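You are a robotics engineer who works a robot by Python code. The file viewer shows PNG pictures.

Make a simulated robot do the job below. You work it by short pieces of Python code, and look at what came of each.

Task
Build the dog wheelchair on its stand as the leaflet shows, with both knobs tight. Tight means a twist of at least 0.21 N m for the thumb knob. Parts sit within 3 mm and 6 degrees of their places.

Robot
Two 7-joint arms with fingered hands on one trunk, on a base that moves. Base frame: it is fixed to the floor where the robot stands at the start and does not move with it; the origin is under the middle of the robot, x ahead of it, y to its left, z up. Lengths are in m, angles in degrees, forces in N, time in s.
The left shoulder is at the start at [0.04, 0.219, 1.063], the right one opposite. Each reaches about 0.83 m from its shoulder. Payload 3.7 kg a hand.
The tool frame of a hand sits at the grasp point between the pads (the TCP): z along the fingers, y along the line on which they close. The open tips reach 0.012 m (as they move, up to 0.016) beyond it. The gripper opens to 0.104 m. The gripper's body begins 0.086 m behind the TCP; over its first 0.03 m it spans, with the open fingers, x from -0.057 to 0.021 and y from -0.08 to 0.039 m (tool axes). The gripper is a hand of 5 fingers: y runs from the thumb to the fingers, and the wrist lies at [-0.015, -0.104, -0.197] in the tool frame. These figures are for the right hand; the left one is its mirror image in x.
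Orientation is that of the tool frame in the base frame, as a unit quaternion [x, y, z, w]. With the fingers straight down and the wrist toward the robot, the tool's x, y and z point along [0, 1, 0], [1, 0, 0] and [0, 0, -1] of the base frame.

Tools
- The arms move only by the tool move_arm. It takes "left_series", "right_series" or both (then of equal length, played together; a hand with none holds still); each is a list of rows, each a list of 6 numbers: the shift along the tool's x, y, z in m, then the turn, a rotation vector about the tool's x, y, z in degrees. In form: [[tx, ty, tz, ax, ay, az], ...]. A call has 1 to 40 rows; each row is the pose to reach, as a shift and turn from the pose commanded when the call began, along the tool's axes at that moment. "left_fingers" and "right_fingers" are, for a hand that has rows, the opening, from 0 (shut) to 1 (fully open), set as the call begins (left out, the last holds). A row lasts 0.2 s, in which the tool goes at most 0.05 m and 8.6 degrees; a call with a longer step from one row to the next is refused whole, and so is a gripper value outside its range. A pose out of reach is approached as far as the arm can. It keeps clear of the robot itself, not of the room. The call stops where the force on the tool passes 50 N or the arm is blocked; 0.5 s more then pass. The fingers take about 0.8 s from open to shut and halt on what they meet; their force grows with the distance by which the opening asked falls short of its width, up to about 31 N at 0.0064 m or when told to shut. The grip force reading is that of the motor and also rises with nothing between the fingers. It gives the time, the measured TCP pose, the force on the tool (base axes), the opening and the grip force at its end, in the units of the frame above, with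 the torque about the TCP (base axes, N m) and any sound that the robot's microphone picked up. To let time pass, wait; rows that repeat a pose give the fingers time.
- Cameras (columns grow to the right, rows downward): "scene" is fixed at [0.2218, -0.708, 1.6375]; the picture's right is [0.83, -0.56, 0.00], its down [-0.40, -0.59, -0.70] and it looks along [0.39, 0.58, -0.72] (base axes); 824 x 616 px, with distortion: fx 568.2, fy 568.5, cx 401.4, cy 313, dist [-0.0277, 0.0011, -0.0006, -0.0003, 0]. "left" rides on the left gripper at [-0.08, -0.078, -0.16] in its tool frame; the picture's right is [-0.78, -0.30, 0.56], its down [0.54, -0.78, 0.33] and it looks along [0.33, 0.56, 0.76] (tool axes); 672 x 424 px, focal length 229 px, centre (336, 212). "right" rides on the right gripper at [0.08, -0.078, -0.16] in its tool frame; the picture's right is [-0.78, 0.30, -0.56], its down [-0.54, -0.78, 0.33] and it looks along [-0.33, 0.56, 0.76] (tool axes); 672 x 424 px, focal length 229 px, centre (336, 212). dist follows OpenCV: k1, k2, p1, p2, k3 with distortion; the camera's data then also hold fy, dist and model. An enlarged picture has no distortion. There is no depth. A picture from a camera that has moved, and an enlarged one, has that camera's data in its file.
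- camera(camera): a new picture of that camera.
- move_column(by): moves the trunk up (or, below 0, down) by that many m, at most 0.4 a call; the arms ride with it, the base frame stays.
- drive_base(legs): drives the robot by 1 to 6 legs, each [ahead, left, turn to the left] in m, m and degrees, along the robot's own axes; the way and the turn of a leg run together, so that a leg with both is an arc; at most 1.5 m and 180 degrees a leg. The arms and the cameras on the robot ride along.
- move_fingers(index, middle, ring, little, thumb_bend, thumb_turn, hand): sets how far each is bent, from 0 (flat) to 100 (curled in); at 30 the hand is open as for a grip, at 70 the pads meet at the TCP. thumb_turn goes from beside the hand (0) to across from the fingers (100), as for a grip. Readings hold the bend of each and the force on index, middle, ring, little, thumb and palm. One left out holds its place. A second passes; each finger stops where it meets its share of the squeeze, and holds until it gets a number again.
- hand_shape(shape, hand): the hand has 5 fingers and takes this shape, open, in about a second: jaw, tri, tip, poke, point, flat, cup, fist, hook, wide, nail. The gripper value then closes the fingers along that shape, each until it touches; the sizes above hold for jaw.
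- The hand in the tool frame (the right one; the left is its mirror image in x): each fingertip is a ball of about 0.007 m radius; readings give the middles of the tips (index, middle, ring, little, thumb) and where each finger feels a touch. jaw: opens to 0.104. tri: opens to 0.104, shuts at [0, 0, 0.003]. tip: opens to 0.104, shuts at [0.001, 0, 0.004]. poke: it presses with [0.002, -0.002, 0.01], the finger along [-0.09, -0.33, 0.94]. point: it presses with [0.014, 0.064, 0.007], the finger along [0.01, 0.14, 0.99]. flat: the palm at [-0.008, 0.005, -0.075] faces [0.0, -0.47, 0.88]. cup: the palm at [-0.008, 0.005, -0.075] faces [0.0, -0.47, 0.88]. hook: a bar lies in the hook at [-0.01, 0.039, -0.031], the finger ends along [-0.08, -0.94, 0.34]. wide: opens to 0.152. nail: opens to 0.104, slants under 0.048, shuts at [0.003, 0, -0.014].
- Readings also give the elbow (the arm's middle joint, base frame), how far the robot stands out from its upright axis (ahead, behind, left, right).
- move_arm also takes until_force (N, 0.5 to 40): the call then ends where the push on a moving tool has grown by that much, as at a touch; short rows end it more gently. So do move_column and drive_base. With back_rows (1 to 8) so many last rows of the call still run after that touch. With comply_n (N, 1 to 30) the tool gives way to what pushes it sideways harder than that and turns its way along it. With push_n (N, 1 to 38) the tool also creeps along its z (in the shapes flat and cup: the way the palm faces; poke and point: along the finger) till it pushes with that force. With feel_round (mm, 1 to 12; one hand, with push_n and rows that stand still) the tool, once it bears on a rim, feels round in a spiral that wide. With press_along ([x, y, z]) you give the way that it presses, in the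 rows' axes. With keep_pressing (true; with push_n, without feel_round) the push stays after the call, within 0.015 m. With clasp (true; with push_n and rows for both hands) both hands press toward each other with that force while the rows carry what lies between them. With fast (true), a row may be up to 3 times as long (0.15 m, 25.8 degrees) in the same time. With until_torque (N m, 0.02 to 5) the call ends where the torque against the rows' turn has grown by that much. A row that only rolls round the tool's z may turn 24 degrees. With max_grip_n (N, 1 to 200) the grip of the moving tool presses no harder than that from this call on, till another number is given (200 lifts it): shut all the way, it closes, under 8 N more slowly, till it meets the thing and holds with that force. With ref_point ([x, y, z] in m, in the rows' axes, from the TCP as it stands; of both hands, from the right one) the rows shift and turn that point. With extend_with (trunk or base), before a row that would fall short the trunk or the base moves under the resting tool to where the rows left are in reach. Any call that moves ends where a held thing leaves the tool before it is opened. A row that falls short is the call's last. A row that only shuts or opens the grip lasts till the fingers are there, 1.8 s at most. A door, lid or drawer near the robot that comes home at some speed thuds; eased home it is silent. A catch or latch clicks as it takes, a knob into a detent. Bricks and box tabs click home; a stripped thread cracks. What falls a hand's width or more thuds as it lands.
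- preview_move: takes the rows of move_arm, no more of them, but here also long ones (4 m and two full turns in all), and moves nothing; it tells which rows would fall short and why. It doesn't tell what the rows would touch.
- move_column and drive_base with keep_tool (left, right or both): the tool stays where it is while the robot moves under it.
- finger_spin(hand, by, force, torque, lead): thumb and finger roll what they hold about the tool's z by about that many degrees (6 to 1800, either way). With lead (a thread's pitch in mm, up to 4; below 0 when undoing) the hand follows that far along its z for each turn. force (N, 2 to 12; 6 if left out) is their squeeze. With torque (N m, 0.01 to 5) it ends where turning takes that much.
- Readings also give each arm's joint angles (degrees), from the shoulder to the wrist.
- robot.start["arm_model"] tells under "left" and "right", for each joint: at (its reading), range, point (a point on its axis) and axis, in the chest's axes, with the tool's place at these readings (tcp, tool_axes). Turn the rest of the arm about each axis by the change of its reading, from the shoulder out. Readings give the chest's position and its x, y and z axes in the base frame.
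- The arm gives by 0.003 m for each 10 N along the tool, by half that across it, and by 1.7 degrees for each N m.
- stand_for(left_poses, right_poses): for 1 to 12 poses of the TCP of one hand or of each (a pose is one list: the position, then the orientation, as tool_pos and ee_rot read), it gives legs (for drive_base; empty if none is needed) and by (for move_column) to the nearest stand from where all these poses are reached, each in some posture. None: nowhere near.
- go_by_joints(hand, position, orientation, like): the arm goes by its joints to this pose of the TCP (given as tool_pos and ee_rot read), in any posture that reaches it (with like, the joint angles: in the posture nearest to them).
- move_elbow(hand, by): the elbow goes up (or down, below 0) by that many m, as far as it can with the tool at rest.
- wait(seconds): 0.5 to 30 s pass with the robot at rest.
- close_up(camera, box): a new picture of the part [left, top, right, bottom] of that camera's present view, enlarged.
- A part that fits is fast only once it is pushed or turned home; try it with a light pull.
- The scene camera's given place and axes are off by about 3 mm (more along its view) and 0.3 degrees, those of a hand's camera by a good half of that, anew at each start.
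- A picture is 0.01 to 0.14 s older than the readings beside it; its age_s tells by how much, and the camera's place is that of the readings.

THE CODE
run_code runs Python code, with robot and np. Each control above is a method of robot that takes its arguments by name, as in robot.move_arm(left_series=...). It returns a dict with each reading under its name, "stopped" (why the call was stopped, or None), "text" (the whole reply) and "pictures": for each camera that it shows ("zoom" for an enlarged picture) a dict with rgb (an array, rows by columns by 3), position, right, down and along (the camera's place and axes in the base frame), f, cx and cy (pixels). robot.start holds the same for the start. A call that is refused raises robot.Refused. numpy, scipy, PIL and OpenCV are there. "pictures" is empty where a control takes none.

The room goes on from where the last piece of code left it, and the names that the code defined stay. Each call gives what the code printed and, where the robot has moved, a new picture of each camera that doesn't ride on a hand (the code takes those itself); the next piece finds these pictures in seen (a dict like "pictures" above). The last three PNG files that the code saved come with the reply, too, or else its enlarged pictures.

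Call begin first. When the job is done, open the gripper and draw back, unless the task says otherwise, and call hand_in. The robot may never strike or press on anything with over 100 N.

Request:
begin()

```text
The code runs in /workdir/runs/start0.
t: 0.0
left_tool_pos: [0.3946, 0.3699, 1.1109]
left_ee_rot: [0.707, 0.707, -0.002, 0.0]
left_force: [0.2, -0.2, 0.4]
left_moment: [0.02, -0.01, 0.0]
left_finger_gap: 0.1038
left_grip_force: 0.1
left_shape: jaw
left_bend: [30.0, 30.0, 30.0, 30.0, 30.0, 97.0]
left_finger forces: [0.0, 0.0, 0.0, 0.2, 0.0, 0.0]
left_fingertips: [[-0.0064, 0.0583, 0.0032], [0.011, 0.0594, 0.0044], [0.028, 0.0603, 0.0002], [0.0435, 0.057, -0.0193], [0.0005, -0.0583, 0.0024]]
left_joint angles: [85.4, 67.0, -28.8, 109.2, 81.9, -115.2, 32.1]
left_elbow: [0.1728, 0.5093, 1.0678]
right_tool_pos: [0.3593, -0.0342, 1.1853]
right_ee_rot: [0.707, 0.707, 0.0, -0.001]
right_force: [-0.8, -0.7, 0.2]
right_moment: [0.0, -0.02, 0.0]
right_finger_gap: 0.1037
right_grip_force: 0.1
right_shape: jaw
right_bend: [30.0, 30.0, 30.0, 30.0, 30.0, 97.0]
right_finger forces: [0.0, 0.1, 0.0, 0.0, 0.1, 0.0]
right_fingertips: [[0.0064, 0.058, 0.0025], [-0.0107, 0.0586, 0.0045], [-0.0282, 0.0598, 0.0005], [-0.0434, 0.0568, -0.0194], [0.0006, -0.0584, 0.0019]]
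right_joint angles: [125.6, 19.8, -64.1, 100.9, -86.3, 115.2, -98.4]
right_elbow: [0.2836, -0.3108, 1.2487]
trunk travel left (down, up): [-0.3, 0.171]
robot x, y, heading: [-0.0008, 0.0022, -0.2]
stands out: [0.47, 0.399, 0.584, 0.376]
chest position: [0.0012, 0.0013, 1.0616]
chest axes: [[1.0, 0.0, -0.001], [0.0, 1.0, -0.0015], [0.001, 0.0015, 1.0]]
at 0 s; pictures: scene
```

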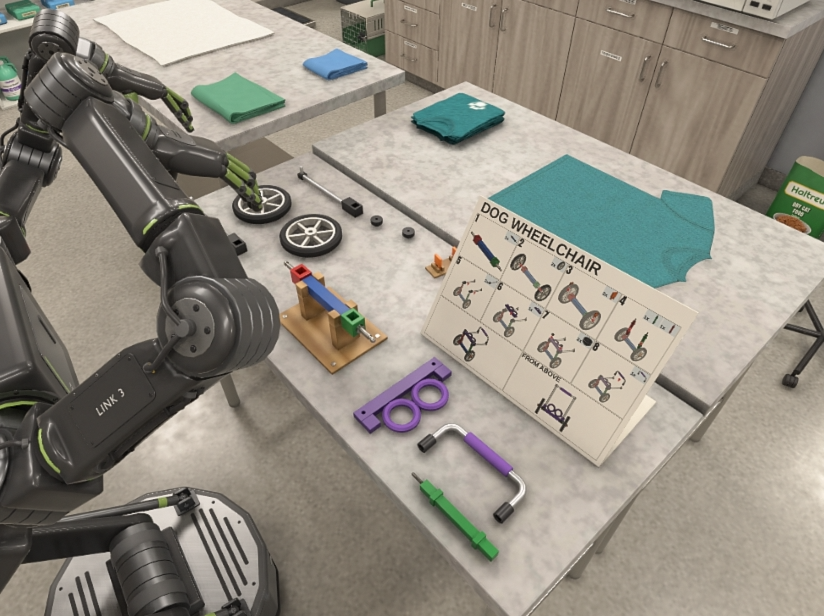

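```python
from PIL import Image
import cv2
print(robot.start.keys())
def save(p,name):
    Image.fromarray(p['rgb']).save(name)
r=robot.close_up(camera='scene',box=[415,185,705,470])
print(r['text'])
p=r['pictures']['zoom']; print({k:v for k,v in p.items() if k!='rgb'}, p['rgb'].shape)
save(p,'a.png')
r=robot.close_up(camera='scene',box=[455,200,595,310]); save(r['pictures']['zoom'],'b.png')
r=robot.close_up(camera='scene',box=[545,255,685,375]); save(r['pictures']['zoom'],'c.png')
```

```text
dict_keys(['stopped', 'text', 't', 'left_tool_pos', 'left_ee_rot', 'left_force', 'left_moment', 'left_finger_gap', 'left_grip_force', 'left_shape', 'left_bend', 'left_finger forces', 'left_fingertips', 'left_joint angles', 'left_elbow', 'right_tool_pos', 'right_ee_rot', 'right_force', 'right_moment', 'right_finger_gap', 'right_grip_force', 'right_shape', 'right_bend', 'right_finger forces', 'right_fingertips', 'right_joint angles', 'right_elbow', 'trunk travel left (down, up)', 'robot x, y, heading', 'stands out', 'chest position', 'chest axes', 'pictures', 'arm_model'])
2.13 times; it has an f, cx and cy of its own
{'position': array([ 0.2218, -0.708 ,  1.6375]), 'right': array([ 0.8288, -0.5596,  0.    ]), 'down': array([-0.4009, -0.5937, -0.6978]), 'along': array([ 0.3905,  0.5783, -0.7163]), 'f': 1210.8, 'cx': 70.4, 'cy': 274.9, 'age_s': 0.109} (613, 824, 3)
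at 0 s; pictures: a.png, b.png, c.png
```

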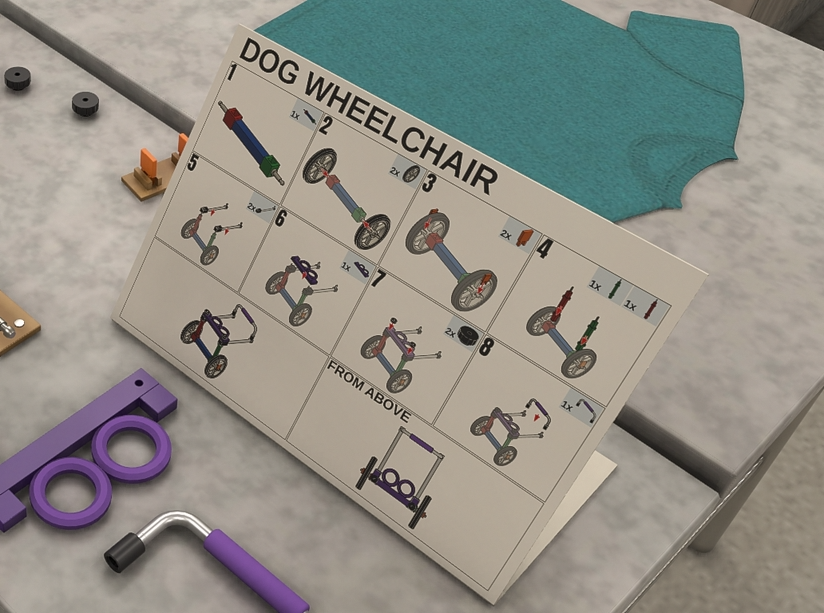

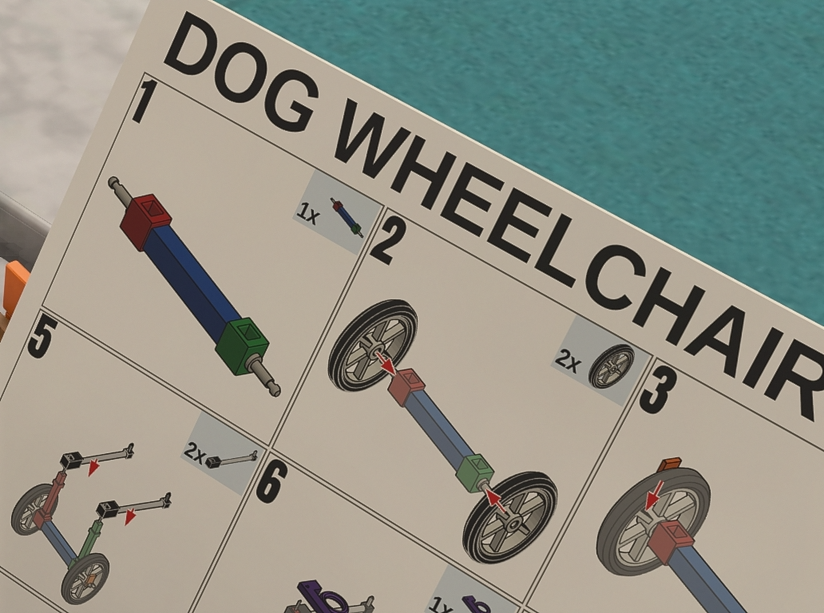

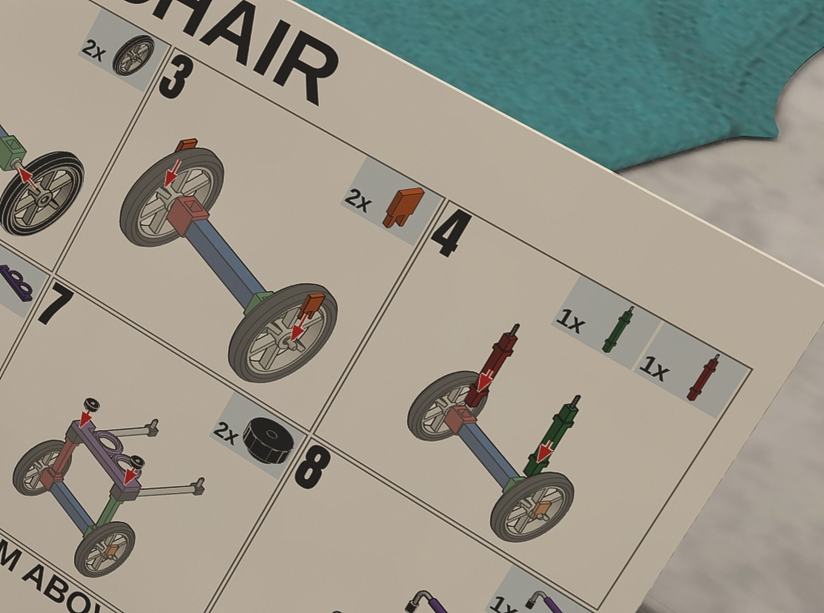

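```python
def zoom(box,name,cam='scene'):
    r=robot.close_up(camera=cam,box=box); p=r['pictures']['zoom']; save(p,name); return p
zoom([435,260,535,345],'a.png')
zoom([520,320,640,410],'b.png')
zoom([435,310,510,370],'c.png');
```

```text
at 0 s; pictures: a.png, b.png, c.png
```

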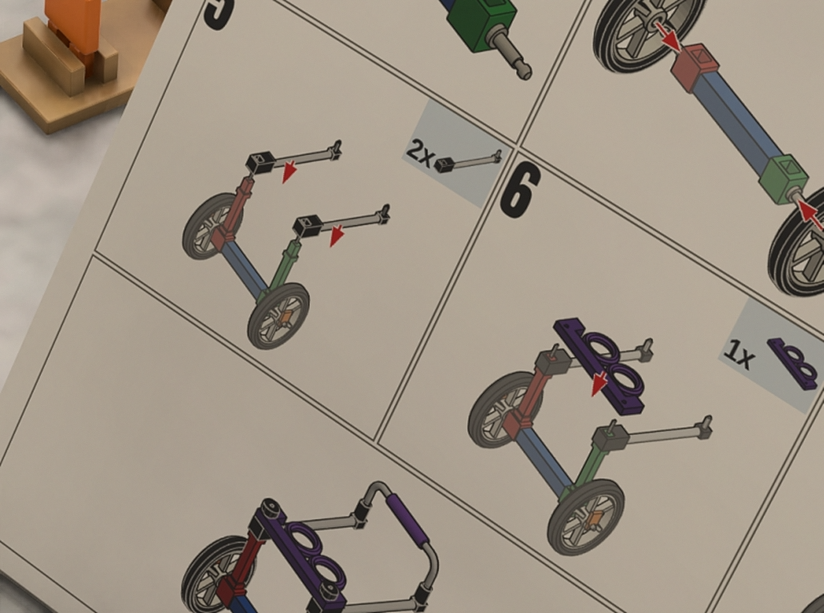

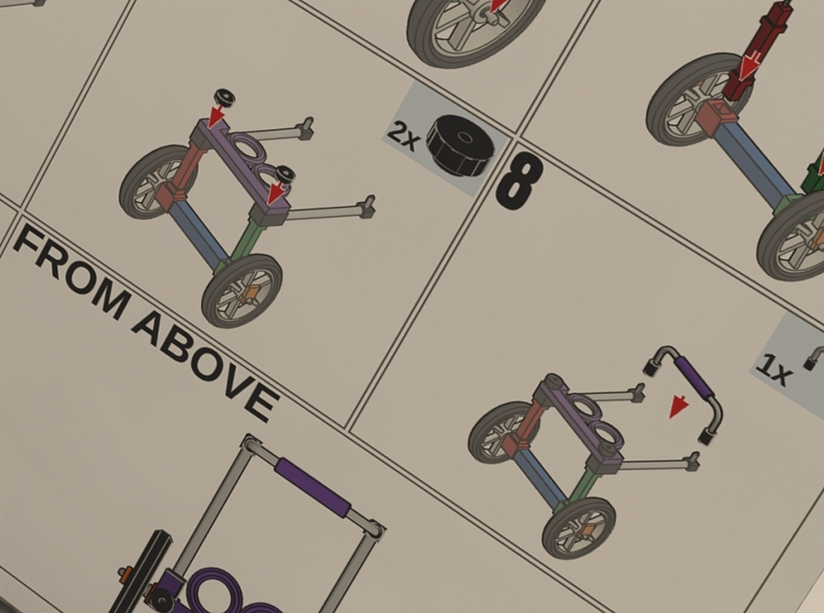

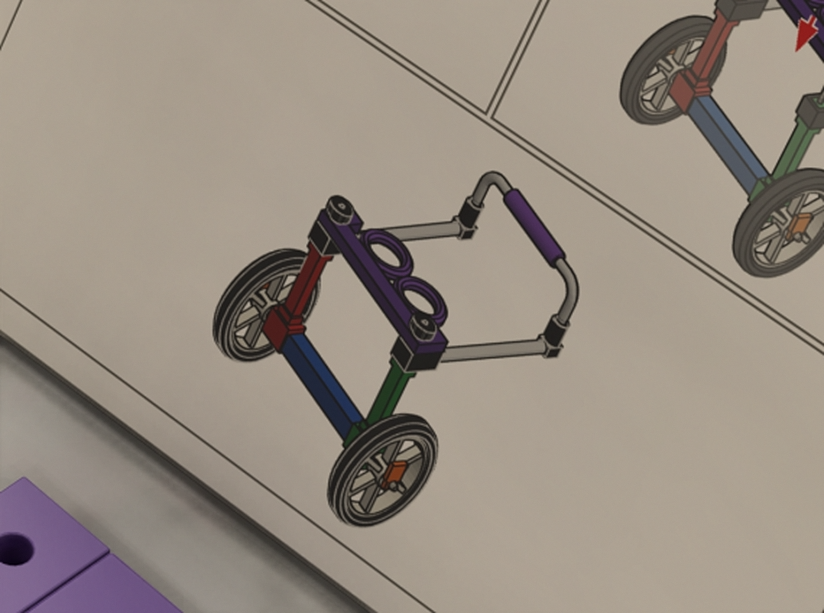

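```python
zoom([510,365,600,440],'a.png')
zoom([265,245,405,380],'b.png')
zoom([220,160,460,290],'c.png');
```

```text
at 0 s; pictures: a.png, b.png, c.png
```

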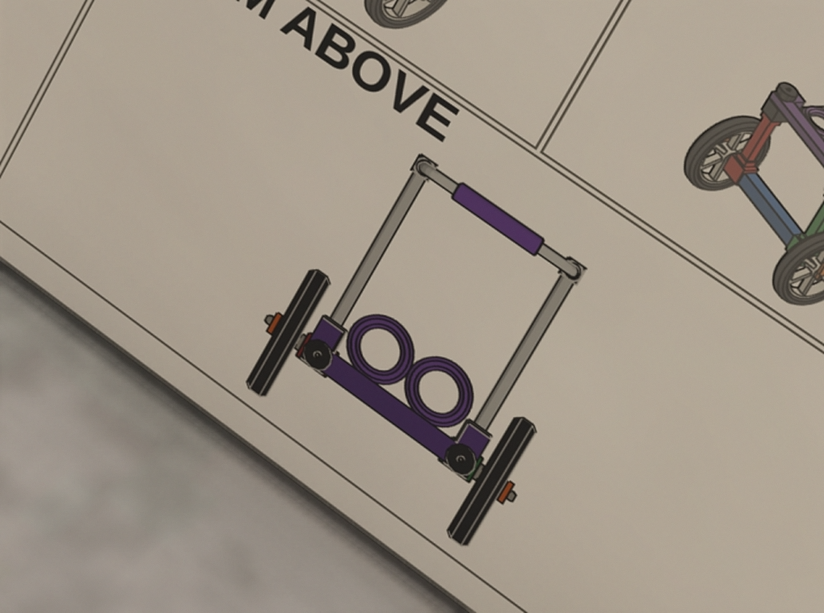

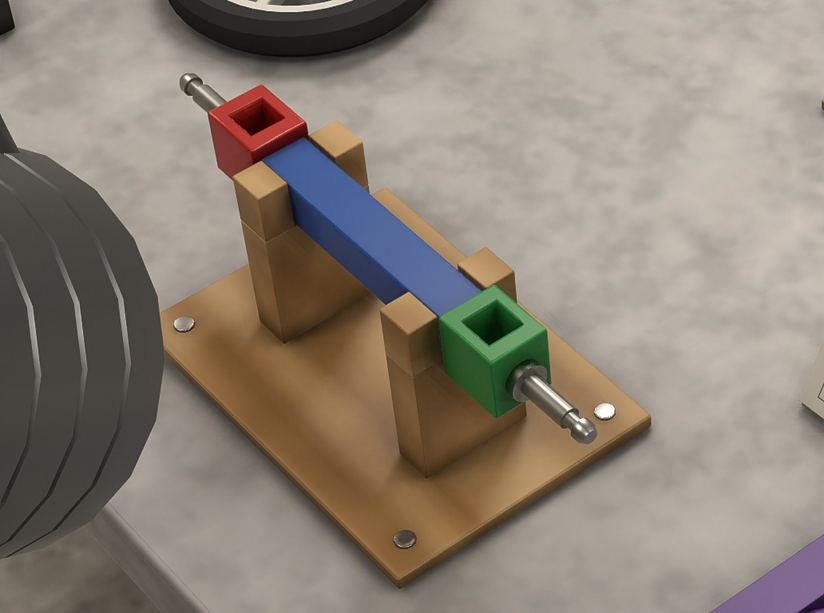

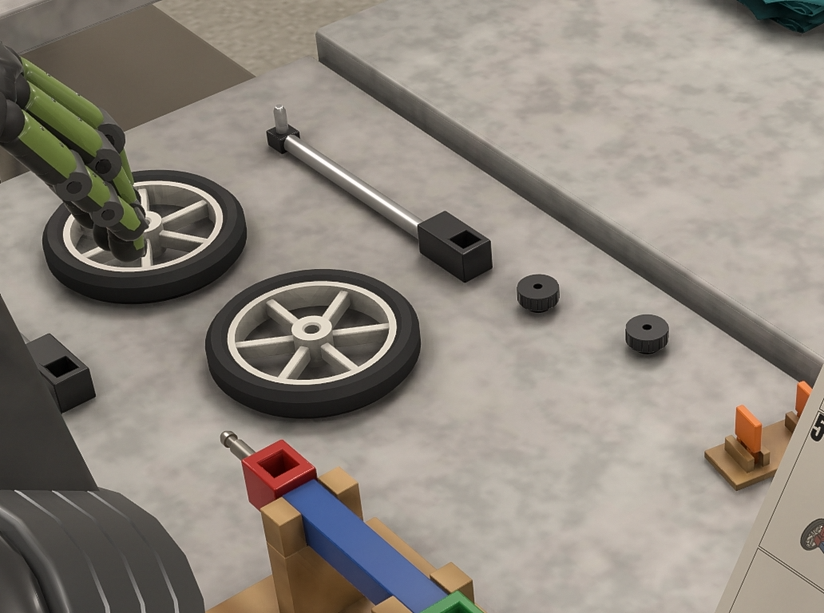

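```python
r=robot.camera(camera='left'); save(r['pictures']['left'],'a.png'); print({k:v for k,v in r['pictures']['left'].items() if k!='rgb'})
r=robot.camera(camera='right'); save(r['pictures']['right'],'b.png'); print({k:v for k,v in r['pictures']['right'].items() if k!='rgb'})
zoom([340,345,560,570],'c.png');
print(robot.start['arm_model'])
print({k:v for k,v in robot.start['pictures']['scene'].items() if k!='rgb'})
```

```text
{'position': array([0.3174, 0.2892, 1.2696]), 'right': array([-0.2964, -0.777 , -0.5554]), 'down': array([-0.7774,  0.5341, -0.3322]), 'along': array([ 0.5547,  0.3333, -0.7624]), 'f': 229.4, 'cx': 336.0, 'cy': 212.0, 'age_s': 0.112}
{'position': array([0.2812, 0.0462, 1.3444]), 'right': array([ 0.2954, -0.7763,  0.5569]), 'down': array([-0.7771, -0.5343, -0.3326]), 'along': array([ 0.5558, -0.3345, -0.761 ]), 'f': 229.4, 'cx': 336.0, 'cy': 212.0, 'age_s': 0.106}
{'left': {'at': [85.44, 66.96, -28.83, 109.18, 81.93, -115.25, 32.06], 'range': [[-66.0, 170.0], [-23.0, 147.0], [-147.0, 147.0], [2.0, 144.0], [-164.0, 164.0], [-115.0, 115.0], [-172.0, 172.0]], 'point': [[0.039, 0.149, 0.0009], [0.039, 0.2175, 0.001], [0.0761, 0.3051, -0.0018], [0.1729, 0.5056, 0.0084], [0.2169, 0.4766, 0.0885], [0.2875, 0.3807, 0.248], [0.3206, 0.3808, 0.2041]], 'axis': [[0.0, -1.0, -0.0015], [0.0785, -0.0015, 0.9969], [-0.3901, -0.9203, 0.0293], [0.7658, -0.342, -0.5445], [-0.3546, 0.4818, -0.8013], [-0.4236, -0.8468, -0.3216], [-0.6026, -0.0016, 0.798]], 'slides': [False, False, False, False, False, False, False], 'tcp': [0.3921, 0.3661, 0.0508], 'tool_axes': [[0.0001, 1.0, 0.0021], [1.0, -0.0001, 0.001], [0.001, 0.0021, -1.0]]}, 'right': {'at': [125.57, 19.84, -64.11, 100.87, -86.32, 115.16, -98.43], 'range': [[-66.0, 170.0], [-23.0, 147.0], [-147.0, 147.0], [2.0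, 144.0], [-164.0, 164.0], [-115.0, 115.0], [-172.0, 172.0]], 'point': [[0.039, -0.1522, 0.0004], [0.039, -0.2207, 0.0003], [0.1117, -0.2531, 0.0524], [0.2814, -0.3118, 0.1846], [0.2823, -0.2315, 0.2369], [0.2523, -0.0534, 0.3207], [0.2855, -0.0533, 0.2768]], 'axis': [[0.0, -1.0, -0.0015], [0.5825, 0.0012, -0.8128], [0.7646, -0.3403, 0.5474], [-0.6445, -0.4117, 0.6443], [-0.1503, 0.8944, 0.4212], [-0.7895, 0.1479, -0.5957], [0.6026, 0.0018, -0.7981]], 'slides': [False, False, False, False, False, False, False], 'tcp': [0.357, -0.0379, 0.1236], 'tool_axes': [[0.0, 1.0, 0.0022], [1.0, 0.0, 0.0009], [0.0009, 0.0022, -1.0]]}}
{'position': array([ 0.2218, -0.708 ,  1.6375]), 'right': array([ 0.8288, -0.5596,  0.    ]), 'down': array([-0.4009, -0.5937, -0.6978]), 'along': array([ 0.3905,  0.5783, -0.7163]), 'f': 568.2, 'cx': 401.4, 'cy': 313.0, 'fy': 568.5, 'dist': array([-0.0277,  0.0011, -0.0006, -0.0003,  0.    ]), 'model': 'radial', 'age_s': 0.109}
at 0 s; pictures: a.png, b.png, c.png
```

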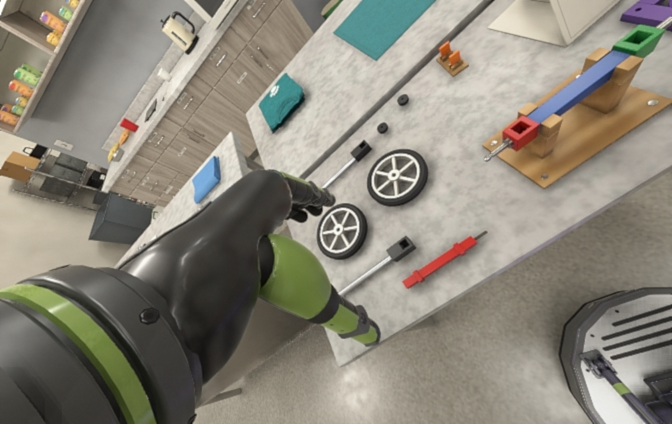

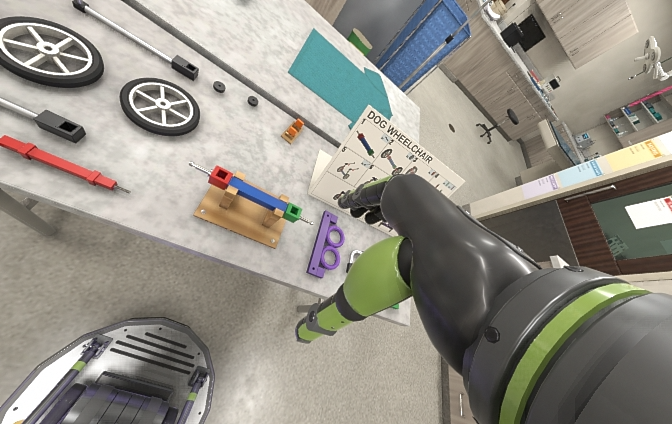

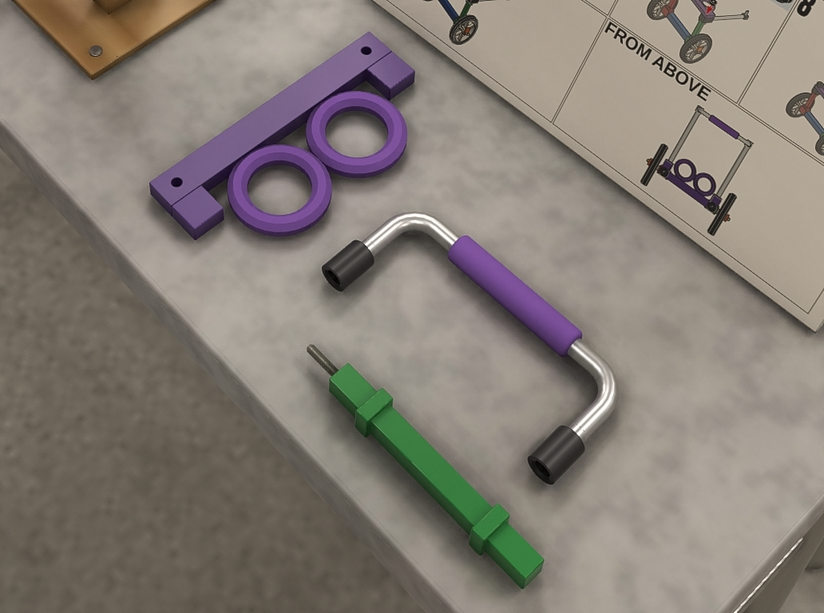

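```python
from scipy.spatial.transform import Rotation as Rot
from PIL import ImageDraw
np.set_printoptions(precision=4,suppress=True,linewidth=150)
A=np.array
def unit(v): v=A(v,float); return v/np.linalg.norm(v)
def ray(p,u,v):
    x=(u-p['cx'])/p['f']; y=(v-p['cy'])/p.get('fy',p['f'])
    if 'dist' in p and p['dist'] is not None:
        xy=cv2.undistortPoints(A([[[x,y]]],float),np.eye(3),A(p['dist'],float))[0,0]; x,y=xy
    d=A(p['right'])*x+A(p['down'])*y+A(p['along'])
    return A(p['position'],float),unit(d)
def proj(p,X):
    d=A(X,float)-p['position']; x=d@p['right']; y=d@p['down']; z=d@p['along']
    x=x/z;y=y/z
    if 'dist' in p and p['dist'] is not None:
        k1,k2,p1,p2,k3=p['dist']; r2=x*x+y*y; s=1+k1*r2+k2*r2*r2+k3*r2**3
        x,y=x*s+2*p1*x*y+p2*(r2+2*x*x), y*s+p1*(r2+2*y*y)+2*p2*x*y
    return np.stack([p['cx']+p['f']*x,p['cy']+p.get('fy',p['f'])*y],-1)
def onz(p,u,v,z):
    o,d=ray(p,u,v); return o+d*(z-o[2])/d[2]
def onplane(p,u,v,P0,n):
    o,d=ray(p,u,v); n=A(n,float); return o+d*((A(P0)-o)@n)/(d@n)
def tri(*obs):
    M=np.zeros((3,3));b=np.zeros(3);rs=[]
    for p,u,v in obs:
        o,d=ray(p,u,v); Q=np.eye(3)-np.outer(d,d); M+=Q;b+=Q@o; rs.append((o,Q))
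    X=np.linalg.solve(M,b)
    return X,A([np.linalg.norm(Q@(X-o)) for o,Q in rs])*1000
def cam(c,name=None):
    p=robot.camera(camera=c)['pictures'][c]
    if name: save(p,name)
    return p
def zoomat(c,X,half,name=None,base=None):
    p=base or cam(c); u,v=proj(p,X); H,W=p['rgb'].shape[:2]
    hw=half; hh=half*H/W
    u=np.clip(u,hw,W-hw); v=np.clip(v,hh,H-hh)
    z=robot.close_up(camera=c,box=[float(u-hw),float(v-hh),float(u+hw),float(v+hh)])['pictures']['zoom']
    if name: save(z,name)
    return z
S0=zoom([265,245,405,380],'a.png')
L0=zoom([470,10,672,200],'b.png','left')
R0=zoom([175,150,335,255],'c.png','right')
```

```text
at 0 s; pictures: a.png, b.png, c.png
```

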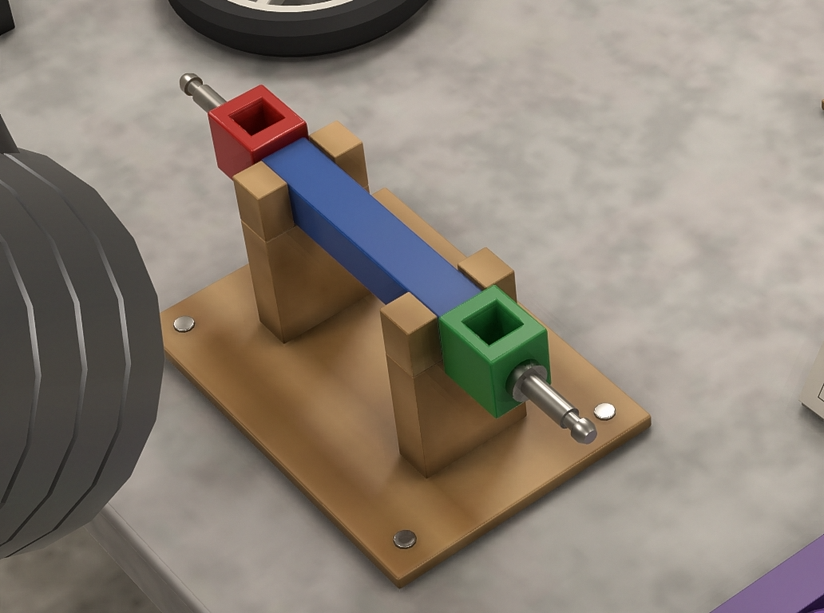

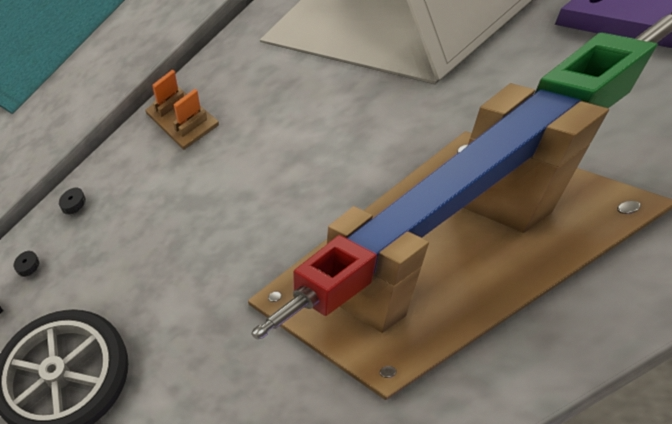

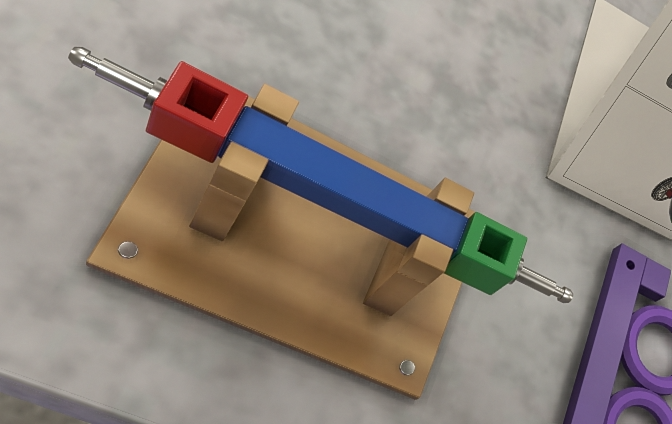

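```python
print('screw nearleft',tri((S0,184,324),(L0,388,372),(R0,128,250)))
print('screw nearright',tri((S0,404,539),(L0,629,207),(R0,407,367)))
print('red sock',tri((S0,258,114),(L0,333,260),(R0,202,98)))
print('green sock',tri((S0,494,320),(L0,597,60),(R0,494,243)))
print('tip L',tri((S0,187,81),(L0,257,333),(R0,74,55)))
print('tip R',tri((S0,587,433),(R0,569,296)))
print('corner',tri((S0,399,581),(R0,417,396)))
S=robot.start['pictures']['scene']
Lf=cam('left');Rf=cam('right')
print('wheel1',tri((S,310.5,231),(Lf,397,177),(Rf,161,102)))
print('wheel2',tri((S,262,200),(Lf,342,230),(Rf,44,47)))
print('knob1',tri((S,376.5,218),(Lf,382.5,127.5),(Rf,219,86)))
print('knob2',tri((S,408,230),(Lf,403,99.5),(Rf,252,100)))
```

```text
screw nearleft (array([0.4793, 0.1066, 0.7857]), array([0.7116, 1.3437, 1.7288]))
screw nearright (array([ 0.4998, -0.0617,  0.7872]), array([0.6469, 1.2088, 1.1278]))
red sock (array([0.534 , 0.1133, 0.8818]), array([0.6906, 0.9172, 1.365 ]))
green sock (array([ 0.5546, -0.0545,  0.8824]), array([1.0982, 0.7919, 0.7319]))
tip L (array([0.526 , 0.1729, 0.863 ]), array([0.9532, 1.0543, 1.4048]))
tip R (array([ 0.5608, -0.1152,  0.867 ]), array([0.4333, 0.4333]))
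corner (array([ 0.4883, -0.0775,  0.7843]), array([0.1484, 0.1484]))
wheel1 (array([0.6484, 0.3152, 0.8013]), array([1.9686, 5.9611, 4.2855]))
wheel2 (array([0.6046, 0.4987, 0.8026]), array([2.6644, 4.4065, 3.4948]))
knob1 (array([0.8113, 0.2747, 0.7955]), array([2.1659, 1.8405, 2.4527]))
knob2 (array([0.8479, 0.1917, 0.7956]), array([2.2328, 1.3758, 1.5203]))
at 0 s; pictures: none, as the robot has not moved
```

```python
r=robot.camera(camera='left'); print(r.keys())
ST={}
def upd(r):
    for k,v in r.items():
        if k not in('pictures',): ST[k]=v
    return r
upd(robot.start)
def P(h): return A(ST[h+'_tool_pos'],float)
def Rm(h): return Rot.from_quat(ST[h+'_ee_rot']).as_matrix()
def F(h): return A(ST[h+'_force'],float)
def frame(y,z):
    z=unit(z); y=A(y,float); y=unit(y-z*(y@z)); return np.column_stack([np.cross(y,z),y,z])
def rz(a): return Rot.from_euler('z',a,degrees=True).as_matrix()
def rax(ax,a): return Rot.from_rotvec(unit(ax)*np.radians(a)).as_matrix()
DOWN=frame([1,0,0],[0,0,-1])
def down(yaw): return rz(yaw)@DOWN
def quat(R): return [float(x) for x in Rot.from_matrix(R).as_quat()]
def angd(R1,R2): return np.degrees(Rot.from_matrix(R1.T@R2).magnitude())
def rows_for(h,way,step=0.03,ang=6,n=None):
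    p0,R0=P(h),Rm(h); rows=[]; pa,Ra=p0,R0
    for pb,Rb in way:
        pb=pa if pb is None else A(pb,float); Rb=Ra if Rb is None else Rb
        rv=Rot.from_matrix(Ra.T@Rb).as_rotvec()
        k=n or max(1,int(np.ceil(max(np.linalg.norm(pb-pa)/step,np.degrees(np.linalg.norm(rv))/ang))))
        for i in range(1,k+1):
            s=i/k; p=pa+(pb-pa)*s; R=Ra@Rot.from_rotvec(rv*s).as_matrix()
            rows.append([float(x) for x in np.r_[R0.T@(p-p0),np.degrees(Rot.from_matrix(R0.T@R).as_rotvec())]])
        pa,Ra=pb,Rb
    return rows
def brief(h,r=None):
    s=f"{h} t={ST['t']} p={P(h)} F={F(h)} M={A(ST[h+'_moment'])} gap={ST[h+'_finger_gap']} grip={ST[h+'_grip_force']} j={A(ST[h+'_joint angles']).round(0)}"
    if r is not None and r.get('stopped'): s+=' STOP:'+str(r['stopped'])
    if r is not None:
        for k in r:
            if 'sound' in k or 'heard' in k or 'note' in k: s+=f' {k}:{r[k]}'
    print(s)
def extra(r):
    # lines of the reply that are no plain readings
    out=[l for l in r['text'].split('\n') if not any(l.startswith(k) for k in('t:','left_','right_','trunk travel','robot x','stands out','chest '))]
    if out: print('   >>',' | '.join(out))
def path(h,way,step=0.03,ang=6,fingers=None,quiet=False,hold=0,**kw):
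    rows=rows_for(h,way,step,ang); rows+=[rows[-1]]*hold
    assert len(rows)<=40,len(rows)
    a={h+'_series':rows}
    if fingers is not None: a[h+'_fingers']=float(fingers)
    r=upd(robot.move_arm(**a,**kw))
    if not quiet: brief(h,r); extra(r)
    return r
def move(h,p=None,R=None,**kw):
    r=path(h,[(p,R)],**kw)
    if not kw.get('quiet'):
        e=(P(h)-A(p))*1000 if p is not None else None
        print('   err mm',None if e is None else e.round(1),'deg',None if R is None else round(angd(R,Rm(h)),2))
    return r
def prev(h,way):
    rows=rows_for(h,way,n=1)
    r=robot.preview_move(**{h+'_series':rows}); print(r['text']); return r
def grip(h,val,n=2,**kw):
    r=upd(robot.move_arm(**{h+'_series':[[0]*6]*n,h+'_fingers':float(val)},**kw)); brief(h,r); extra(r); return r
def wait(s=0.5): return upd(robot.wait(seconds=s))
prev('left',[([0.56,0.36,1.0],DOWN)])
prev('right',[([0.45,-0.25,1.05],DOWN)])
```

```text
dict_keys(['stopped', 'text', 'taken', 'pictures'])
every row is in reach
left fingertips at the last pose, as now bent (base frame): [[0.617, 0.353, 0.999], [0.618, 0.37, 0.998], [0.619, 0.387, 1.002], [0.616, 0.402, 1.021], [0.5, 0.359, 0.999]]
every row is in reach
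right fingertips at the last pose, as now bent (base frame): [[0.507, -0.246, 1.048], [0.508, -0.263, 1.047], [0.508, -0.28, 1.051], [0.506, -0.295, 1.07], [0.39, -0.252, 1.049]]
at 0 s; pictures: scene
```

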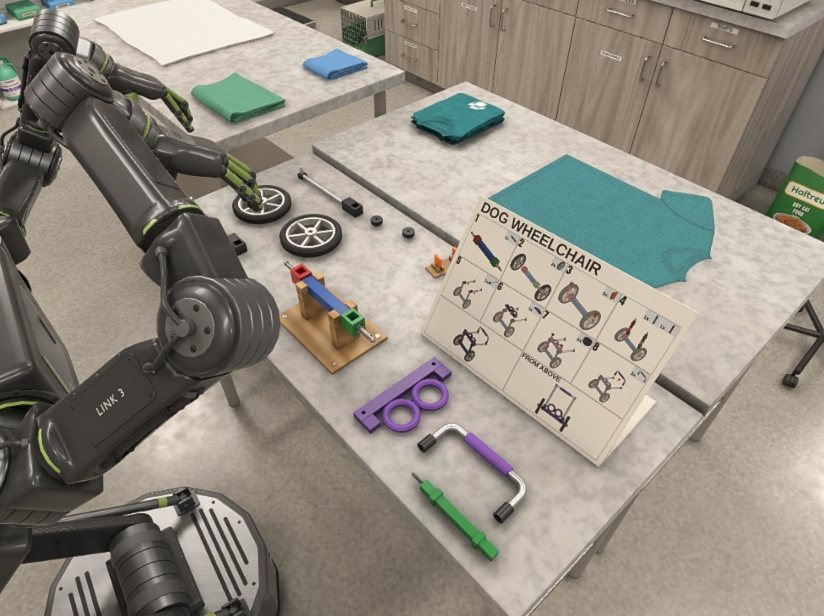

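```python
for n,uv in dict(lf_bl=(423,336),lf_br=(599,464),lf_back=(655,402),tabcorner=(528,614),edge=(280,335),sad1=(372,413),sad2=(438,368),hand1=(424,445),hand2=(502,515),gp1=(414,475),gp2=(493,553),clip=(441,268),rail1a=(303,177),rail1b=(355,207)).items(): print(n,onz(S,*uv,0.785))
print('lf top left',tri((S,480,197),(Rf,367,105)))
print('lf top right',tri((S,697,313),(Rf,465,177)))
move('left',[0.56,0.36,0.98],DOWN)
move('right',[0.42,-0.27,1.02],DOWN)
L1=cam('left','a.png'); R1=cam('right','b.png')
```

```text
lf_bl [ 0.6864 -0.0977  0.785 ]
lf_br [ 0.7632 -0.4967  0.785 ]
lf_back [ 0.9436 -0.4675  0.785 ]
tabcorner [ 0.5055 -0.6026  0.785 ]
edge [0.4485 0.0661 0.785 ]
sad1 [ 0.5032 -0.1973  0.785 ]
sad2 [ 0.6624 -0.1808  0.785 ]
hand1 [ 0.5422 -0.3026  0.785 ]
hand2 [ 0.5704 -0.4726  0.785 ]
gp1 [ 0.4959 -0.3392  0.785 ]
gp2 [ 0.5203 -0.5101  0.785 ]
clip [0.8408 0.0481 0.785 ]
rail1a [0.754  0.5616 0.785 ]
rail1b [0.8001 0.3608 0.785 ]
lf top left (array([ 0.8309, -0.0625,  1.0411]), array([1.0101, 1.0101]))
lf top right (array([ 0.9087, -0.4708,  1.0448]), array([2.9573, 2.9573]))
left t=3.0 p=[0.5592 0.3599 0.9824] F=[ 0.3  0.2 -0.3] M=[-0.02 -0.02 -0.02] gap=0.1038 grip=0.1 j=[ 76.  57. -47.  91.  65. -88.  24.]
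   >> left joints allow a turn about the tool's z of: [90.0, -130.0]
   err mm [-0.8 -0.1  2.4] deg 0.26
right t=6.0 p=[ 0.4199 -0.2713  1.0193] F=[ 0.3  0.5 -0.3] M=[ 0.01  0.   -0.03] gap=0.1037 grip=0.1 j=[ 114.   70.  -83.  124.  -97.   88. -126.]
   >> right joints allow a turn about the tool's z of: [310.0, -30.0]
   err mm [-0.1 -1.3 -0.7] deg 0.11
at 6 s; pictures: scene, a.png, b.png
```

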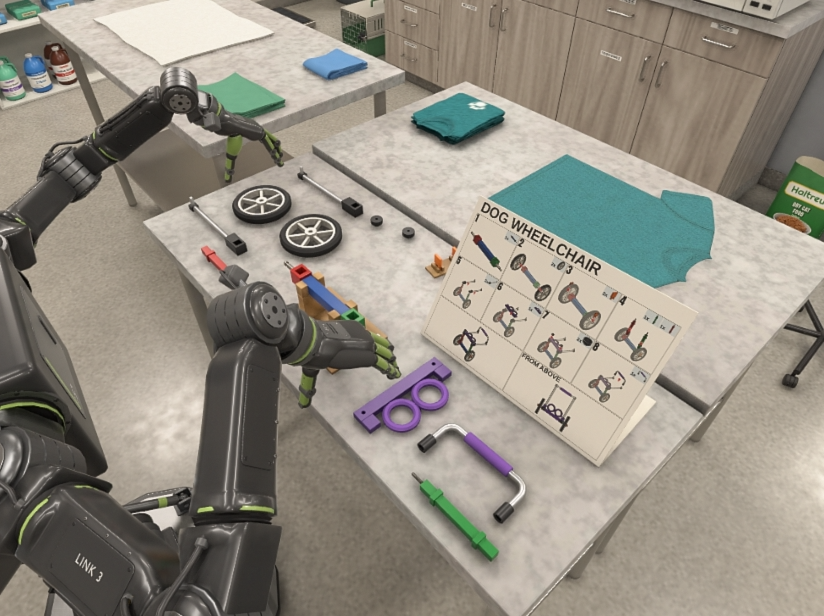

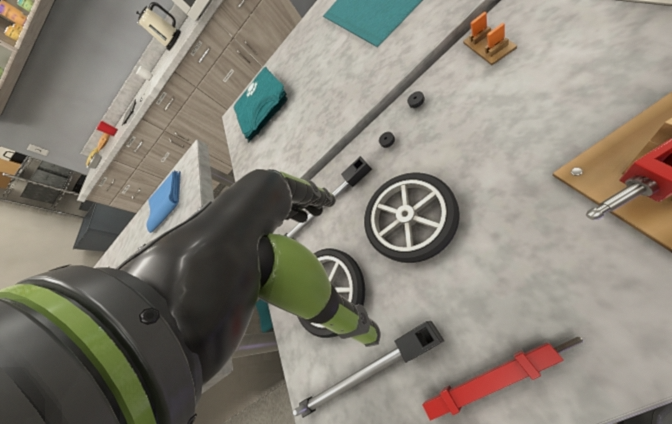

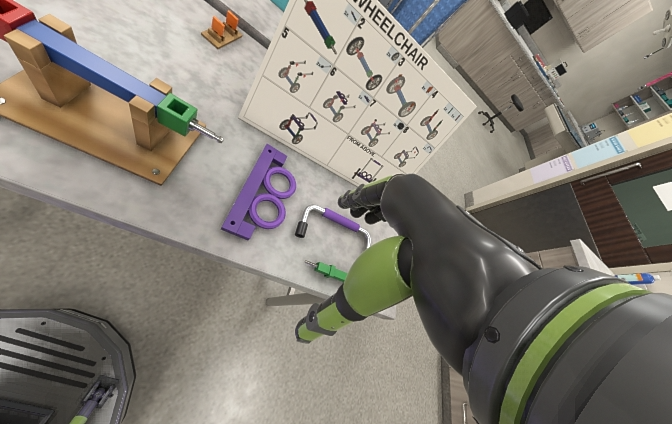

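```python
W1L=zoomat('left',[0.648,0.315,0.795],80,'a.png')
C1L=zoomat('left',[0.84,0.06,0.80],56,'b.png')
W1S=zoomat('scene',[0.648,0.315,0.795],69,'c.png')
```

```text
at 6 s; pictures: a.png, b.png, c.png
```

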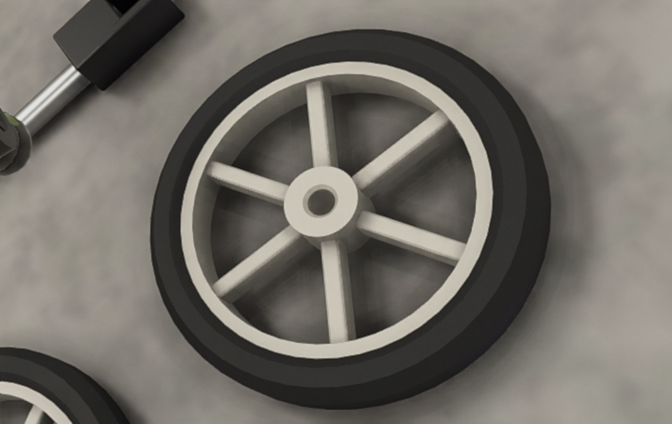

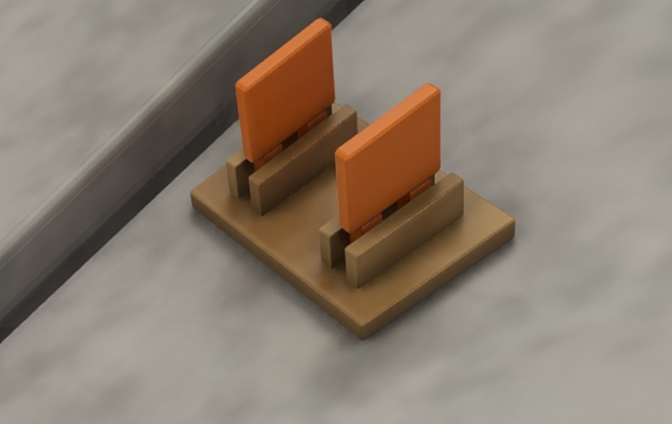

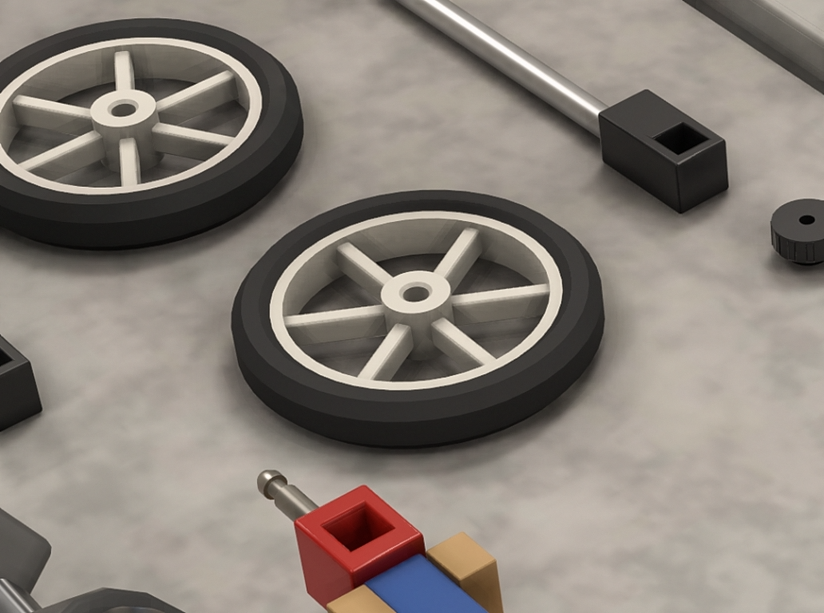

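```python
c,e=tri((W1L,321,201),(W1S,416,291)); print(c,e)
z=c[2]
for uv in [(381,291),(451,291)]: print('hub',np.linalg.norm(onz(W1S,*uv,z)-c))
for uv in [(401,291),(432,291),(405,292),(427,292)]: print('hole',np.linalg.norm(onz(W1S,*uv,z)-c))
for zz in (z-0.002,z-0.012):
  a=onz(W1S,232,322,zz);b=onz(W1S,605,310,zz); print('dia',np.linalg.norm(a-b))
a=onz(W1S,270,305,z-0.002);b=onz(W1S,562,293,z-0.002); print('rim out',np.linalg.norm(a-b),(a+b)/2)
a=onz(W1S,281,305,z-0.002);b=onz(W1S,551,293,z-0.002); print('rim in',np.linalg.norm(a-b))
for uv in [(316,82),(447,115),(466,253),(342,343),(216,294),(210,168)]:
    q=onz(W1L,*uv,z-0.006)-c; print('spoke',np.degrees(np.arctan2(q[1],q[0])),np.hypot(q[0],q[1]))
print('table via stand corner', tri((S0,399,588),(R0,415,401)))
G1=zoomat('right',[0.56,-0.085,0.865],56,'a.png')
G2=zoomat('left',[0.53,0.15,0.865],70,'b.png')
G3=zoomat('scene',[0.56,-0.085,0.865],69,'c.png')
```

```text
[0.6517 0.3171 0.8008] [0.6255 0.6255]
hub 0.014555453466481027
hub 0.013763137107028391
hole 0.006492627922145022
hole 0.006105726288858447
hole 0.004947648302162954
hole 0.004328186466026589
dia 0.149166399420882
dia 0.15094501433393423
rim out 0.11734724640177187 [0.6497 0.3144 0.7988]
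rim in 0.10848130475332145
spoke -23.2470932858451 0.05480578367756629
spoke -82.80368849147739 0.054629203774564865
spoke -142.39862127141762 0.05358519653656868
spoke 157.90436358871787 0.05317343090809408
spoke 97.52319047427576 0.054922885728612904
spoke 37.140994802971974 0.05477820019404051
table via stand corner (array([ 0.4868, -0.0785,  0.781 ]), array([0.8445, 0.8445]))
at 6 s; pictures: a.png, b.png, c.png
```

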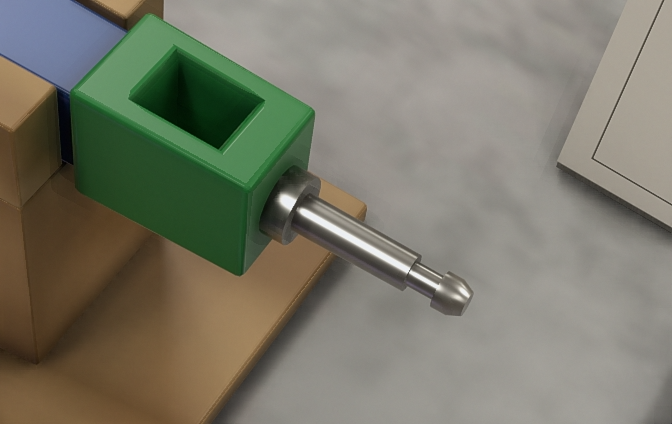

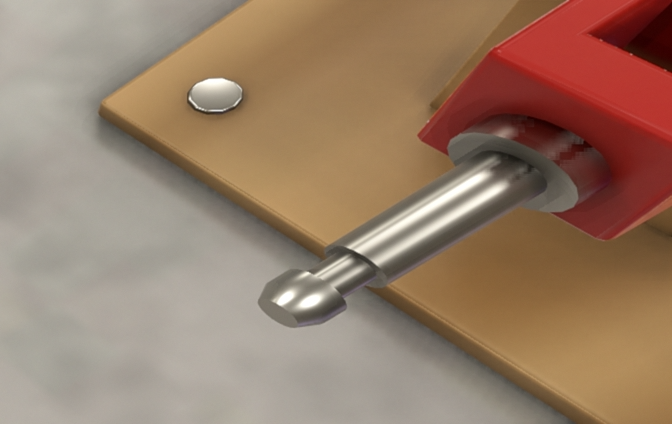

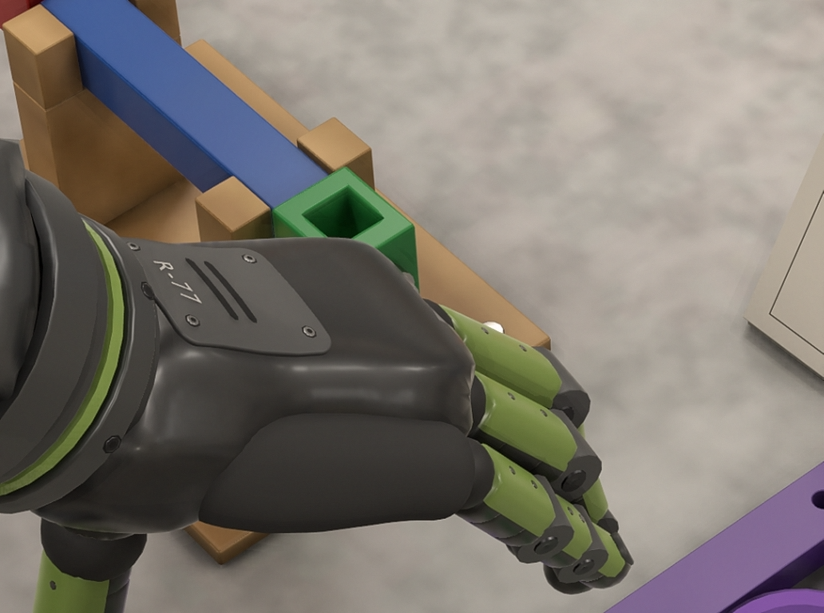

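```python
from scipy.optimize import least_squares
AM=robot.start['arm_model']
def fk(h,q,chest=None):
    m=AM[h]; T=np.eye(4); pts=[]
    for i in range(7):
        pt=A(m['point'][i]); pts.append(T[:3,:3]@pt+T[:3,3])
        Ri=rax(m['axis'][i],q[i]-m['at'][i]); Ti=np.eye(4); Ti[:3,:3]=Ri; Ti[:3,3]=pt-Ri@pt; T=T@Ti
    p=T[:3,:3]@A(m['tcp'])+T[:3,3]; R=T[:3,:3]@A(m['tool_axes']).T
    cp,cR=chest if chest is not None else (A(ST['chest position']),A(ST['chest axes']).T)
    return cp+cR@p,cR@R,[cp+cR@x for x in pts]
for h in('left','right'):
    p,R,pts=fk(h,ST[h+'_joint angles']); print(p-P(h),angd(R,Rm(h)),pts[3],ST[h+'_elbow'],pts[5])
def chest_at(x=0,y=0,hd=0,z=1.0616): return (A([x,y,z]),rz(hd))
def ik(h,p,R,chest=None,q0=None,n=12,show=True,seed=0):
    m=AM[h]; rg=A(m['range']); rng=np.random.default_rng(seed); sols=[]
    for t in range(n):
        qi=A(q0 if q0 is not None else ST[h+'_joint angles'],float) if t==0 else rng.uniform(rg[:,0]*0.8,rg[:,1]*0.8)
        qi=np.clip(qi,rg[:,0]+1,rg[:,1]-1)
        def res(q):
            pp,RR,_=fk(h,q,chest); mid=(q-rg.mean(1))/(rg[:,1]-rg[:,0])*2
            return np.r_[(pp-p)*1000,np.degrees(Rot.from_matrix(RR.T@R).as_rotvec())*3,0.5*mid**3]
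        s=least_squares(res,qi,bounds=(rg[:,0],rg[:,1]),max_nfev=60)
        e=np.linalg.norm(s.fun[:6])
        if e<2 and not any(np.abs(s.x-x).max()<15 for x in sols): sols.append(s.x)
    if show:
        if not sols: print('  no IK')
        for x in sols:
            _,_,pts=fk(h,x,chest); print('  q',x.round(0),'margin',round(np.minimum(x-rg[:,0],rg[:,1]-x).min()),'elbow',pts[3].round(2),'wrist',pts[5].round(2))
    return sols
AXY=unit([-0.0206,0.1678,0]); AXX=np.cross(AXY,[0,0,1]); UP=A([0,0,1.]); print(AXX,AXY)
C=A([0.5443,0.0294,0.865])
for h,s in(('left',1),('right',-1)):
    z=-s*AXY*np.cos(np.radians(15))-UP*np.sin(np.radians(15))
    print(h); ik(h,C+s*AXY*0.15+AXX*0.03,frame(AXX,z),n=5)
```

```text
[-0.0009 -0.0017  0.0006] 0.11459410444273542 [0.2239 0.4748 1.0318] [0.2206, 0.4758, 1.0304] [0.4545 0.3704 1.1803]
[-0.0011 -0.002   0.0004] 0.06795384770613247 [ 0.1552 -0.5125  1.1144] [0.1518, -0.5106, 1.1151] [ 0.3145 -0.2884  1.2171]
[ 0.9925  0.1219 -0.    ] [-0.1219  0.9925  0.    ]
left
  q [ 27.  51. -30.  94. 109. -28.  27.] margin 50 elbow [0.15 0.46 0.89] wrist [0.43 0.36 0.9 ]
  q [  77.   63. -102.   94.   36.   16.  123.] margin 45 elbow [0.19 0.49 1.02] wrist [0.43 0.36 0.9 ]
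  q [  21.   15.   12.   94. -107.   67. -152.] margin 20 elbow [0.17 0.31 0.78] wrist [0.43 0.36 0.9 ]
  q [103.  -9. 141.  94. -43. -98. -63.] margin 6 elbow [0.35 0.18 1.12] wrist [0.43 0.36 0.9 ]
  q [ 66.  64. -88.  94.  14.  14. 141.] margin 31 elbow [0.18 0.49 1.  ] wrist [0.43 0.36 0.9 ]
right
  q [  41.   34.  -32.   75.  -70.   47. -165.] margin 7 elbow [ 0.23 -0.39  0.87] wrist [ 0.51 -0.32  0.9 ]
  q [  85.   45. -113.   75.   26.   31.  138.] margin 34 elbow [ 0.27 -0.43  1.03] wrist [ 0.51 -0.32  0.9 ]
  q [  35.   13.    1.   75. -101.   71. -163.] margin 9 elbow [ 0.23 -0.29  0.82] wrist [ 0.51 -0.32  0.9 ]
  q [ 97. -14. 137.  75. -44. -96. -53.] margin 9 elbow [ 0.35 -0.16  1.09] wrist [ 0.51 -0.32  0.9 ]
  q [ 73.  47. -93.  75.  -0.  29. 156.] margin 16 elbow [ 0.26 -0.44  0.99] wrist [ 0.51 -0.32  0.9 ]
at 6 s; pictures: none, as the robot has not moved
```

```python
VIEWS=[]
def addview(h,X,half=170):
    wait(0.5)
    p=cam(h); z=zoomat(h,X,half,base=p)
    for q in (p,z):
        q=dict(q); q['cam']=h; q['tp']=P(h).copy(); q['tR']=Rm(h).copy(); VIEWS.append(q)
    return z
T0=[0.68,0.2,0.78]
addview('left',T0); addview('right',[0.62,-0.05,0.78])
poses=[([0.62,0.30,0.97],down(-45)),([0.62,0.30,0.98],rax([1,0,0],-25)@down(-70)),([0.60,0.28,0.99],rax([1,0,0],-30)@down(-20)),([0.62,0.28,0.98],rax([0,1,0],-25)@down(20)),([0.62,0.34,0.97],down(35))]
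for p,R in poses:
    move('left',p,R); z=addview('left',T0)
save(z,'a.png')
```

```text
left t=9.1 p=[0.6195 0.2998 0.9703] F=[-0.1  0.2  0.5] M=[0.01 0.01 0.  ] gap=0.1038 grip=0.1 j=[ 81.  40. -45.  60.  82. -87. -31.]
   >> left joints allow a turn about the tool's z of: [30.0, -150.0]
   err mm [-0.5 -0.2  0.3] deg 0.36
left t=11.8 p=[0.6209 0.302  0.9798] F=[ 0.4  0.5 -0.5] M=[-0.02  0.    0.  ] gap=0.1038 grip=0.1 j=[  95.   26.  -37.    3.   95. -101.  -79.]
   >> left joints allow a turn about the tool's z of: [0.0, 0.0]
   err mm [ 0.9  2.  -0.2] deg 2.68
left t=14.7 p=[0.5984 0.278  0.9908] F=[ 0.1  0.5 -0.3] M=[0.   0.01 0.  ] gap=0.1038 grip=0.1 j=[ 67.  48. -34.  74.  90. -74.   4.]
   >> left joints allow a turn about the tool's z of: [60.0, -130.0]
   err mm [-1.6 -2.   0.8] deg 0.13
left t=17.3 p=[0.6211 0.281  0.978 ] F=[ 0.1  0.3 -1.4] M=[0.01 0.01 0.  ] gap=0.1038 grip=0.0 j=[ 67.  48. -48. 104.  28. -81.  63.]
   >> left joints allow a turn about the tool's z of: [200.0, -130.0]
   err mm [ 1.1  1.  -2. ] deg 0.31
left t=19.8 p=[0.621  0.3407 0.9714] F=[ 0.4 -0.5  0. ] M=[-0.01  0.01  0.03] gap=0.1038 grip=0.0 j=[  79.   39.  -50.   78.   38. -101.   53.]
   >> left joints allow a turn about the tool's z of: [100.0, -70.0]
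   err mm [1.  0.7 1.4] deg 0.26
at 20 s; pictures: scene, a.png
```

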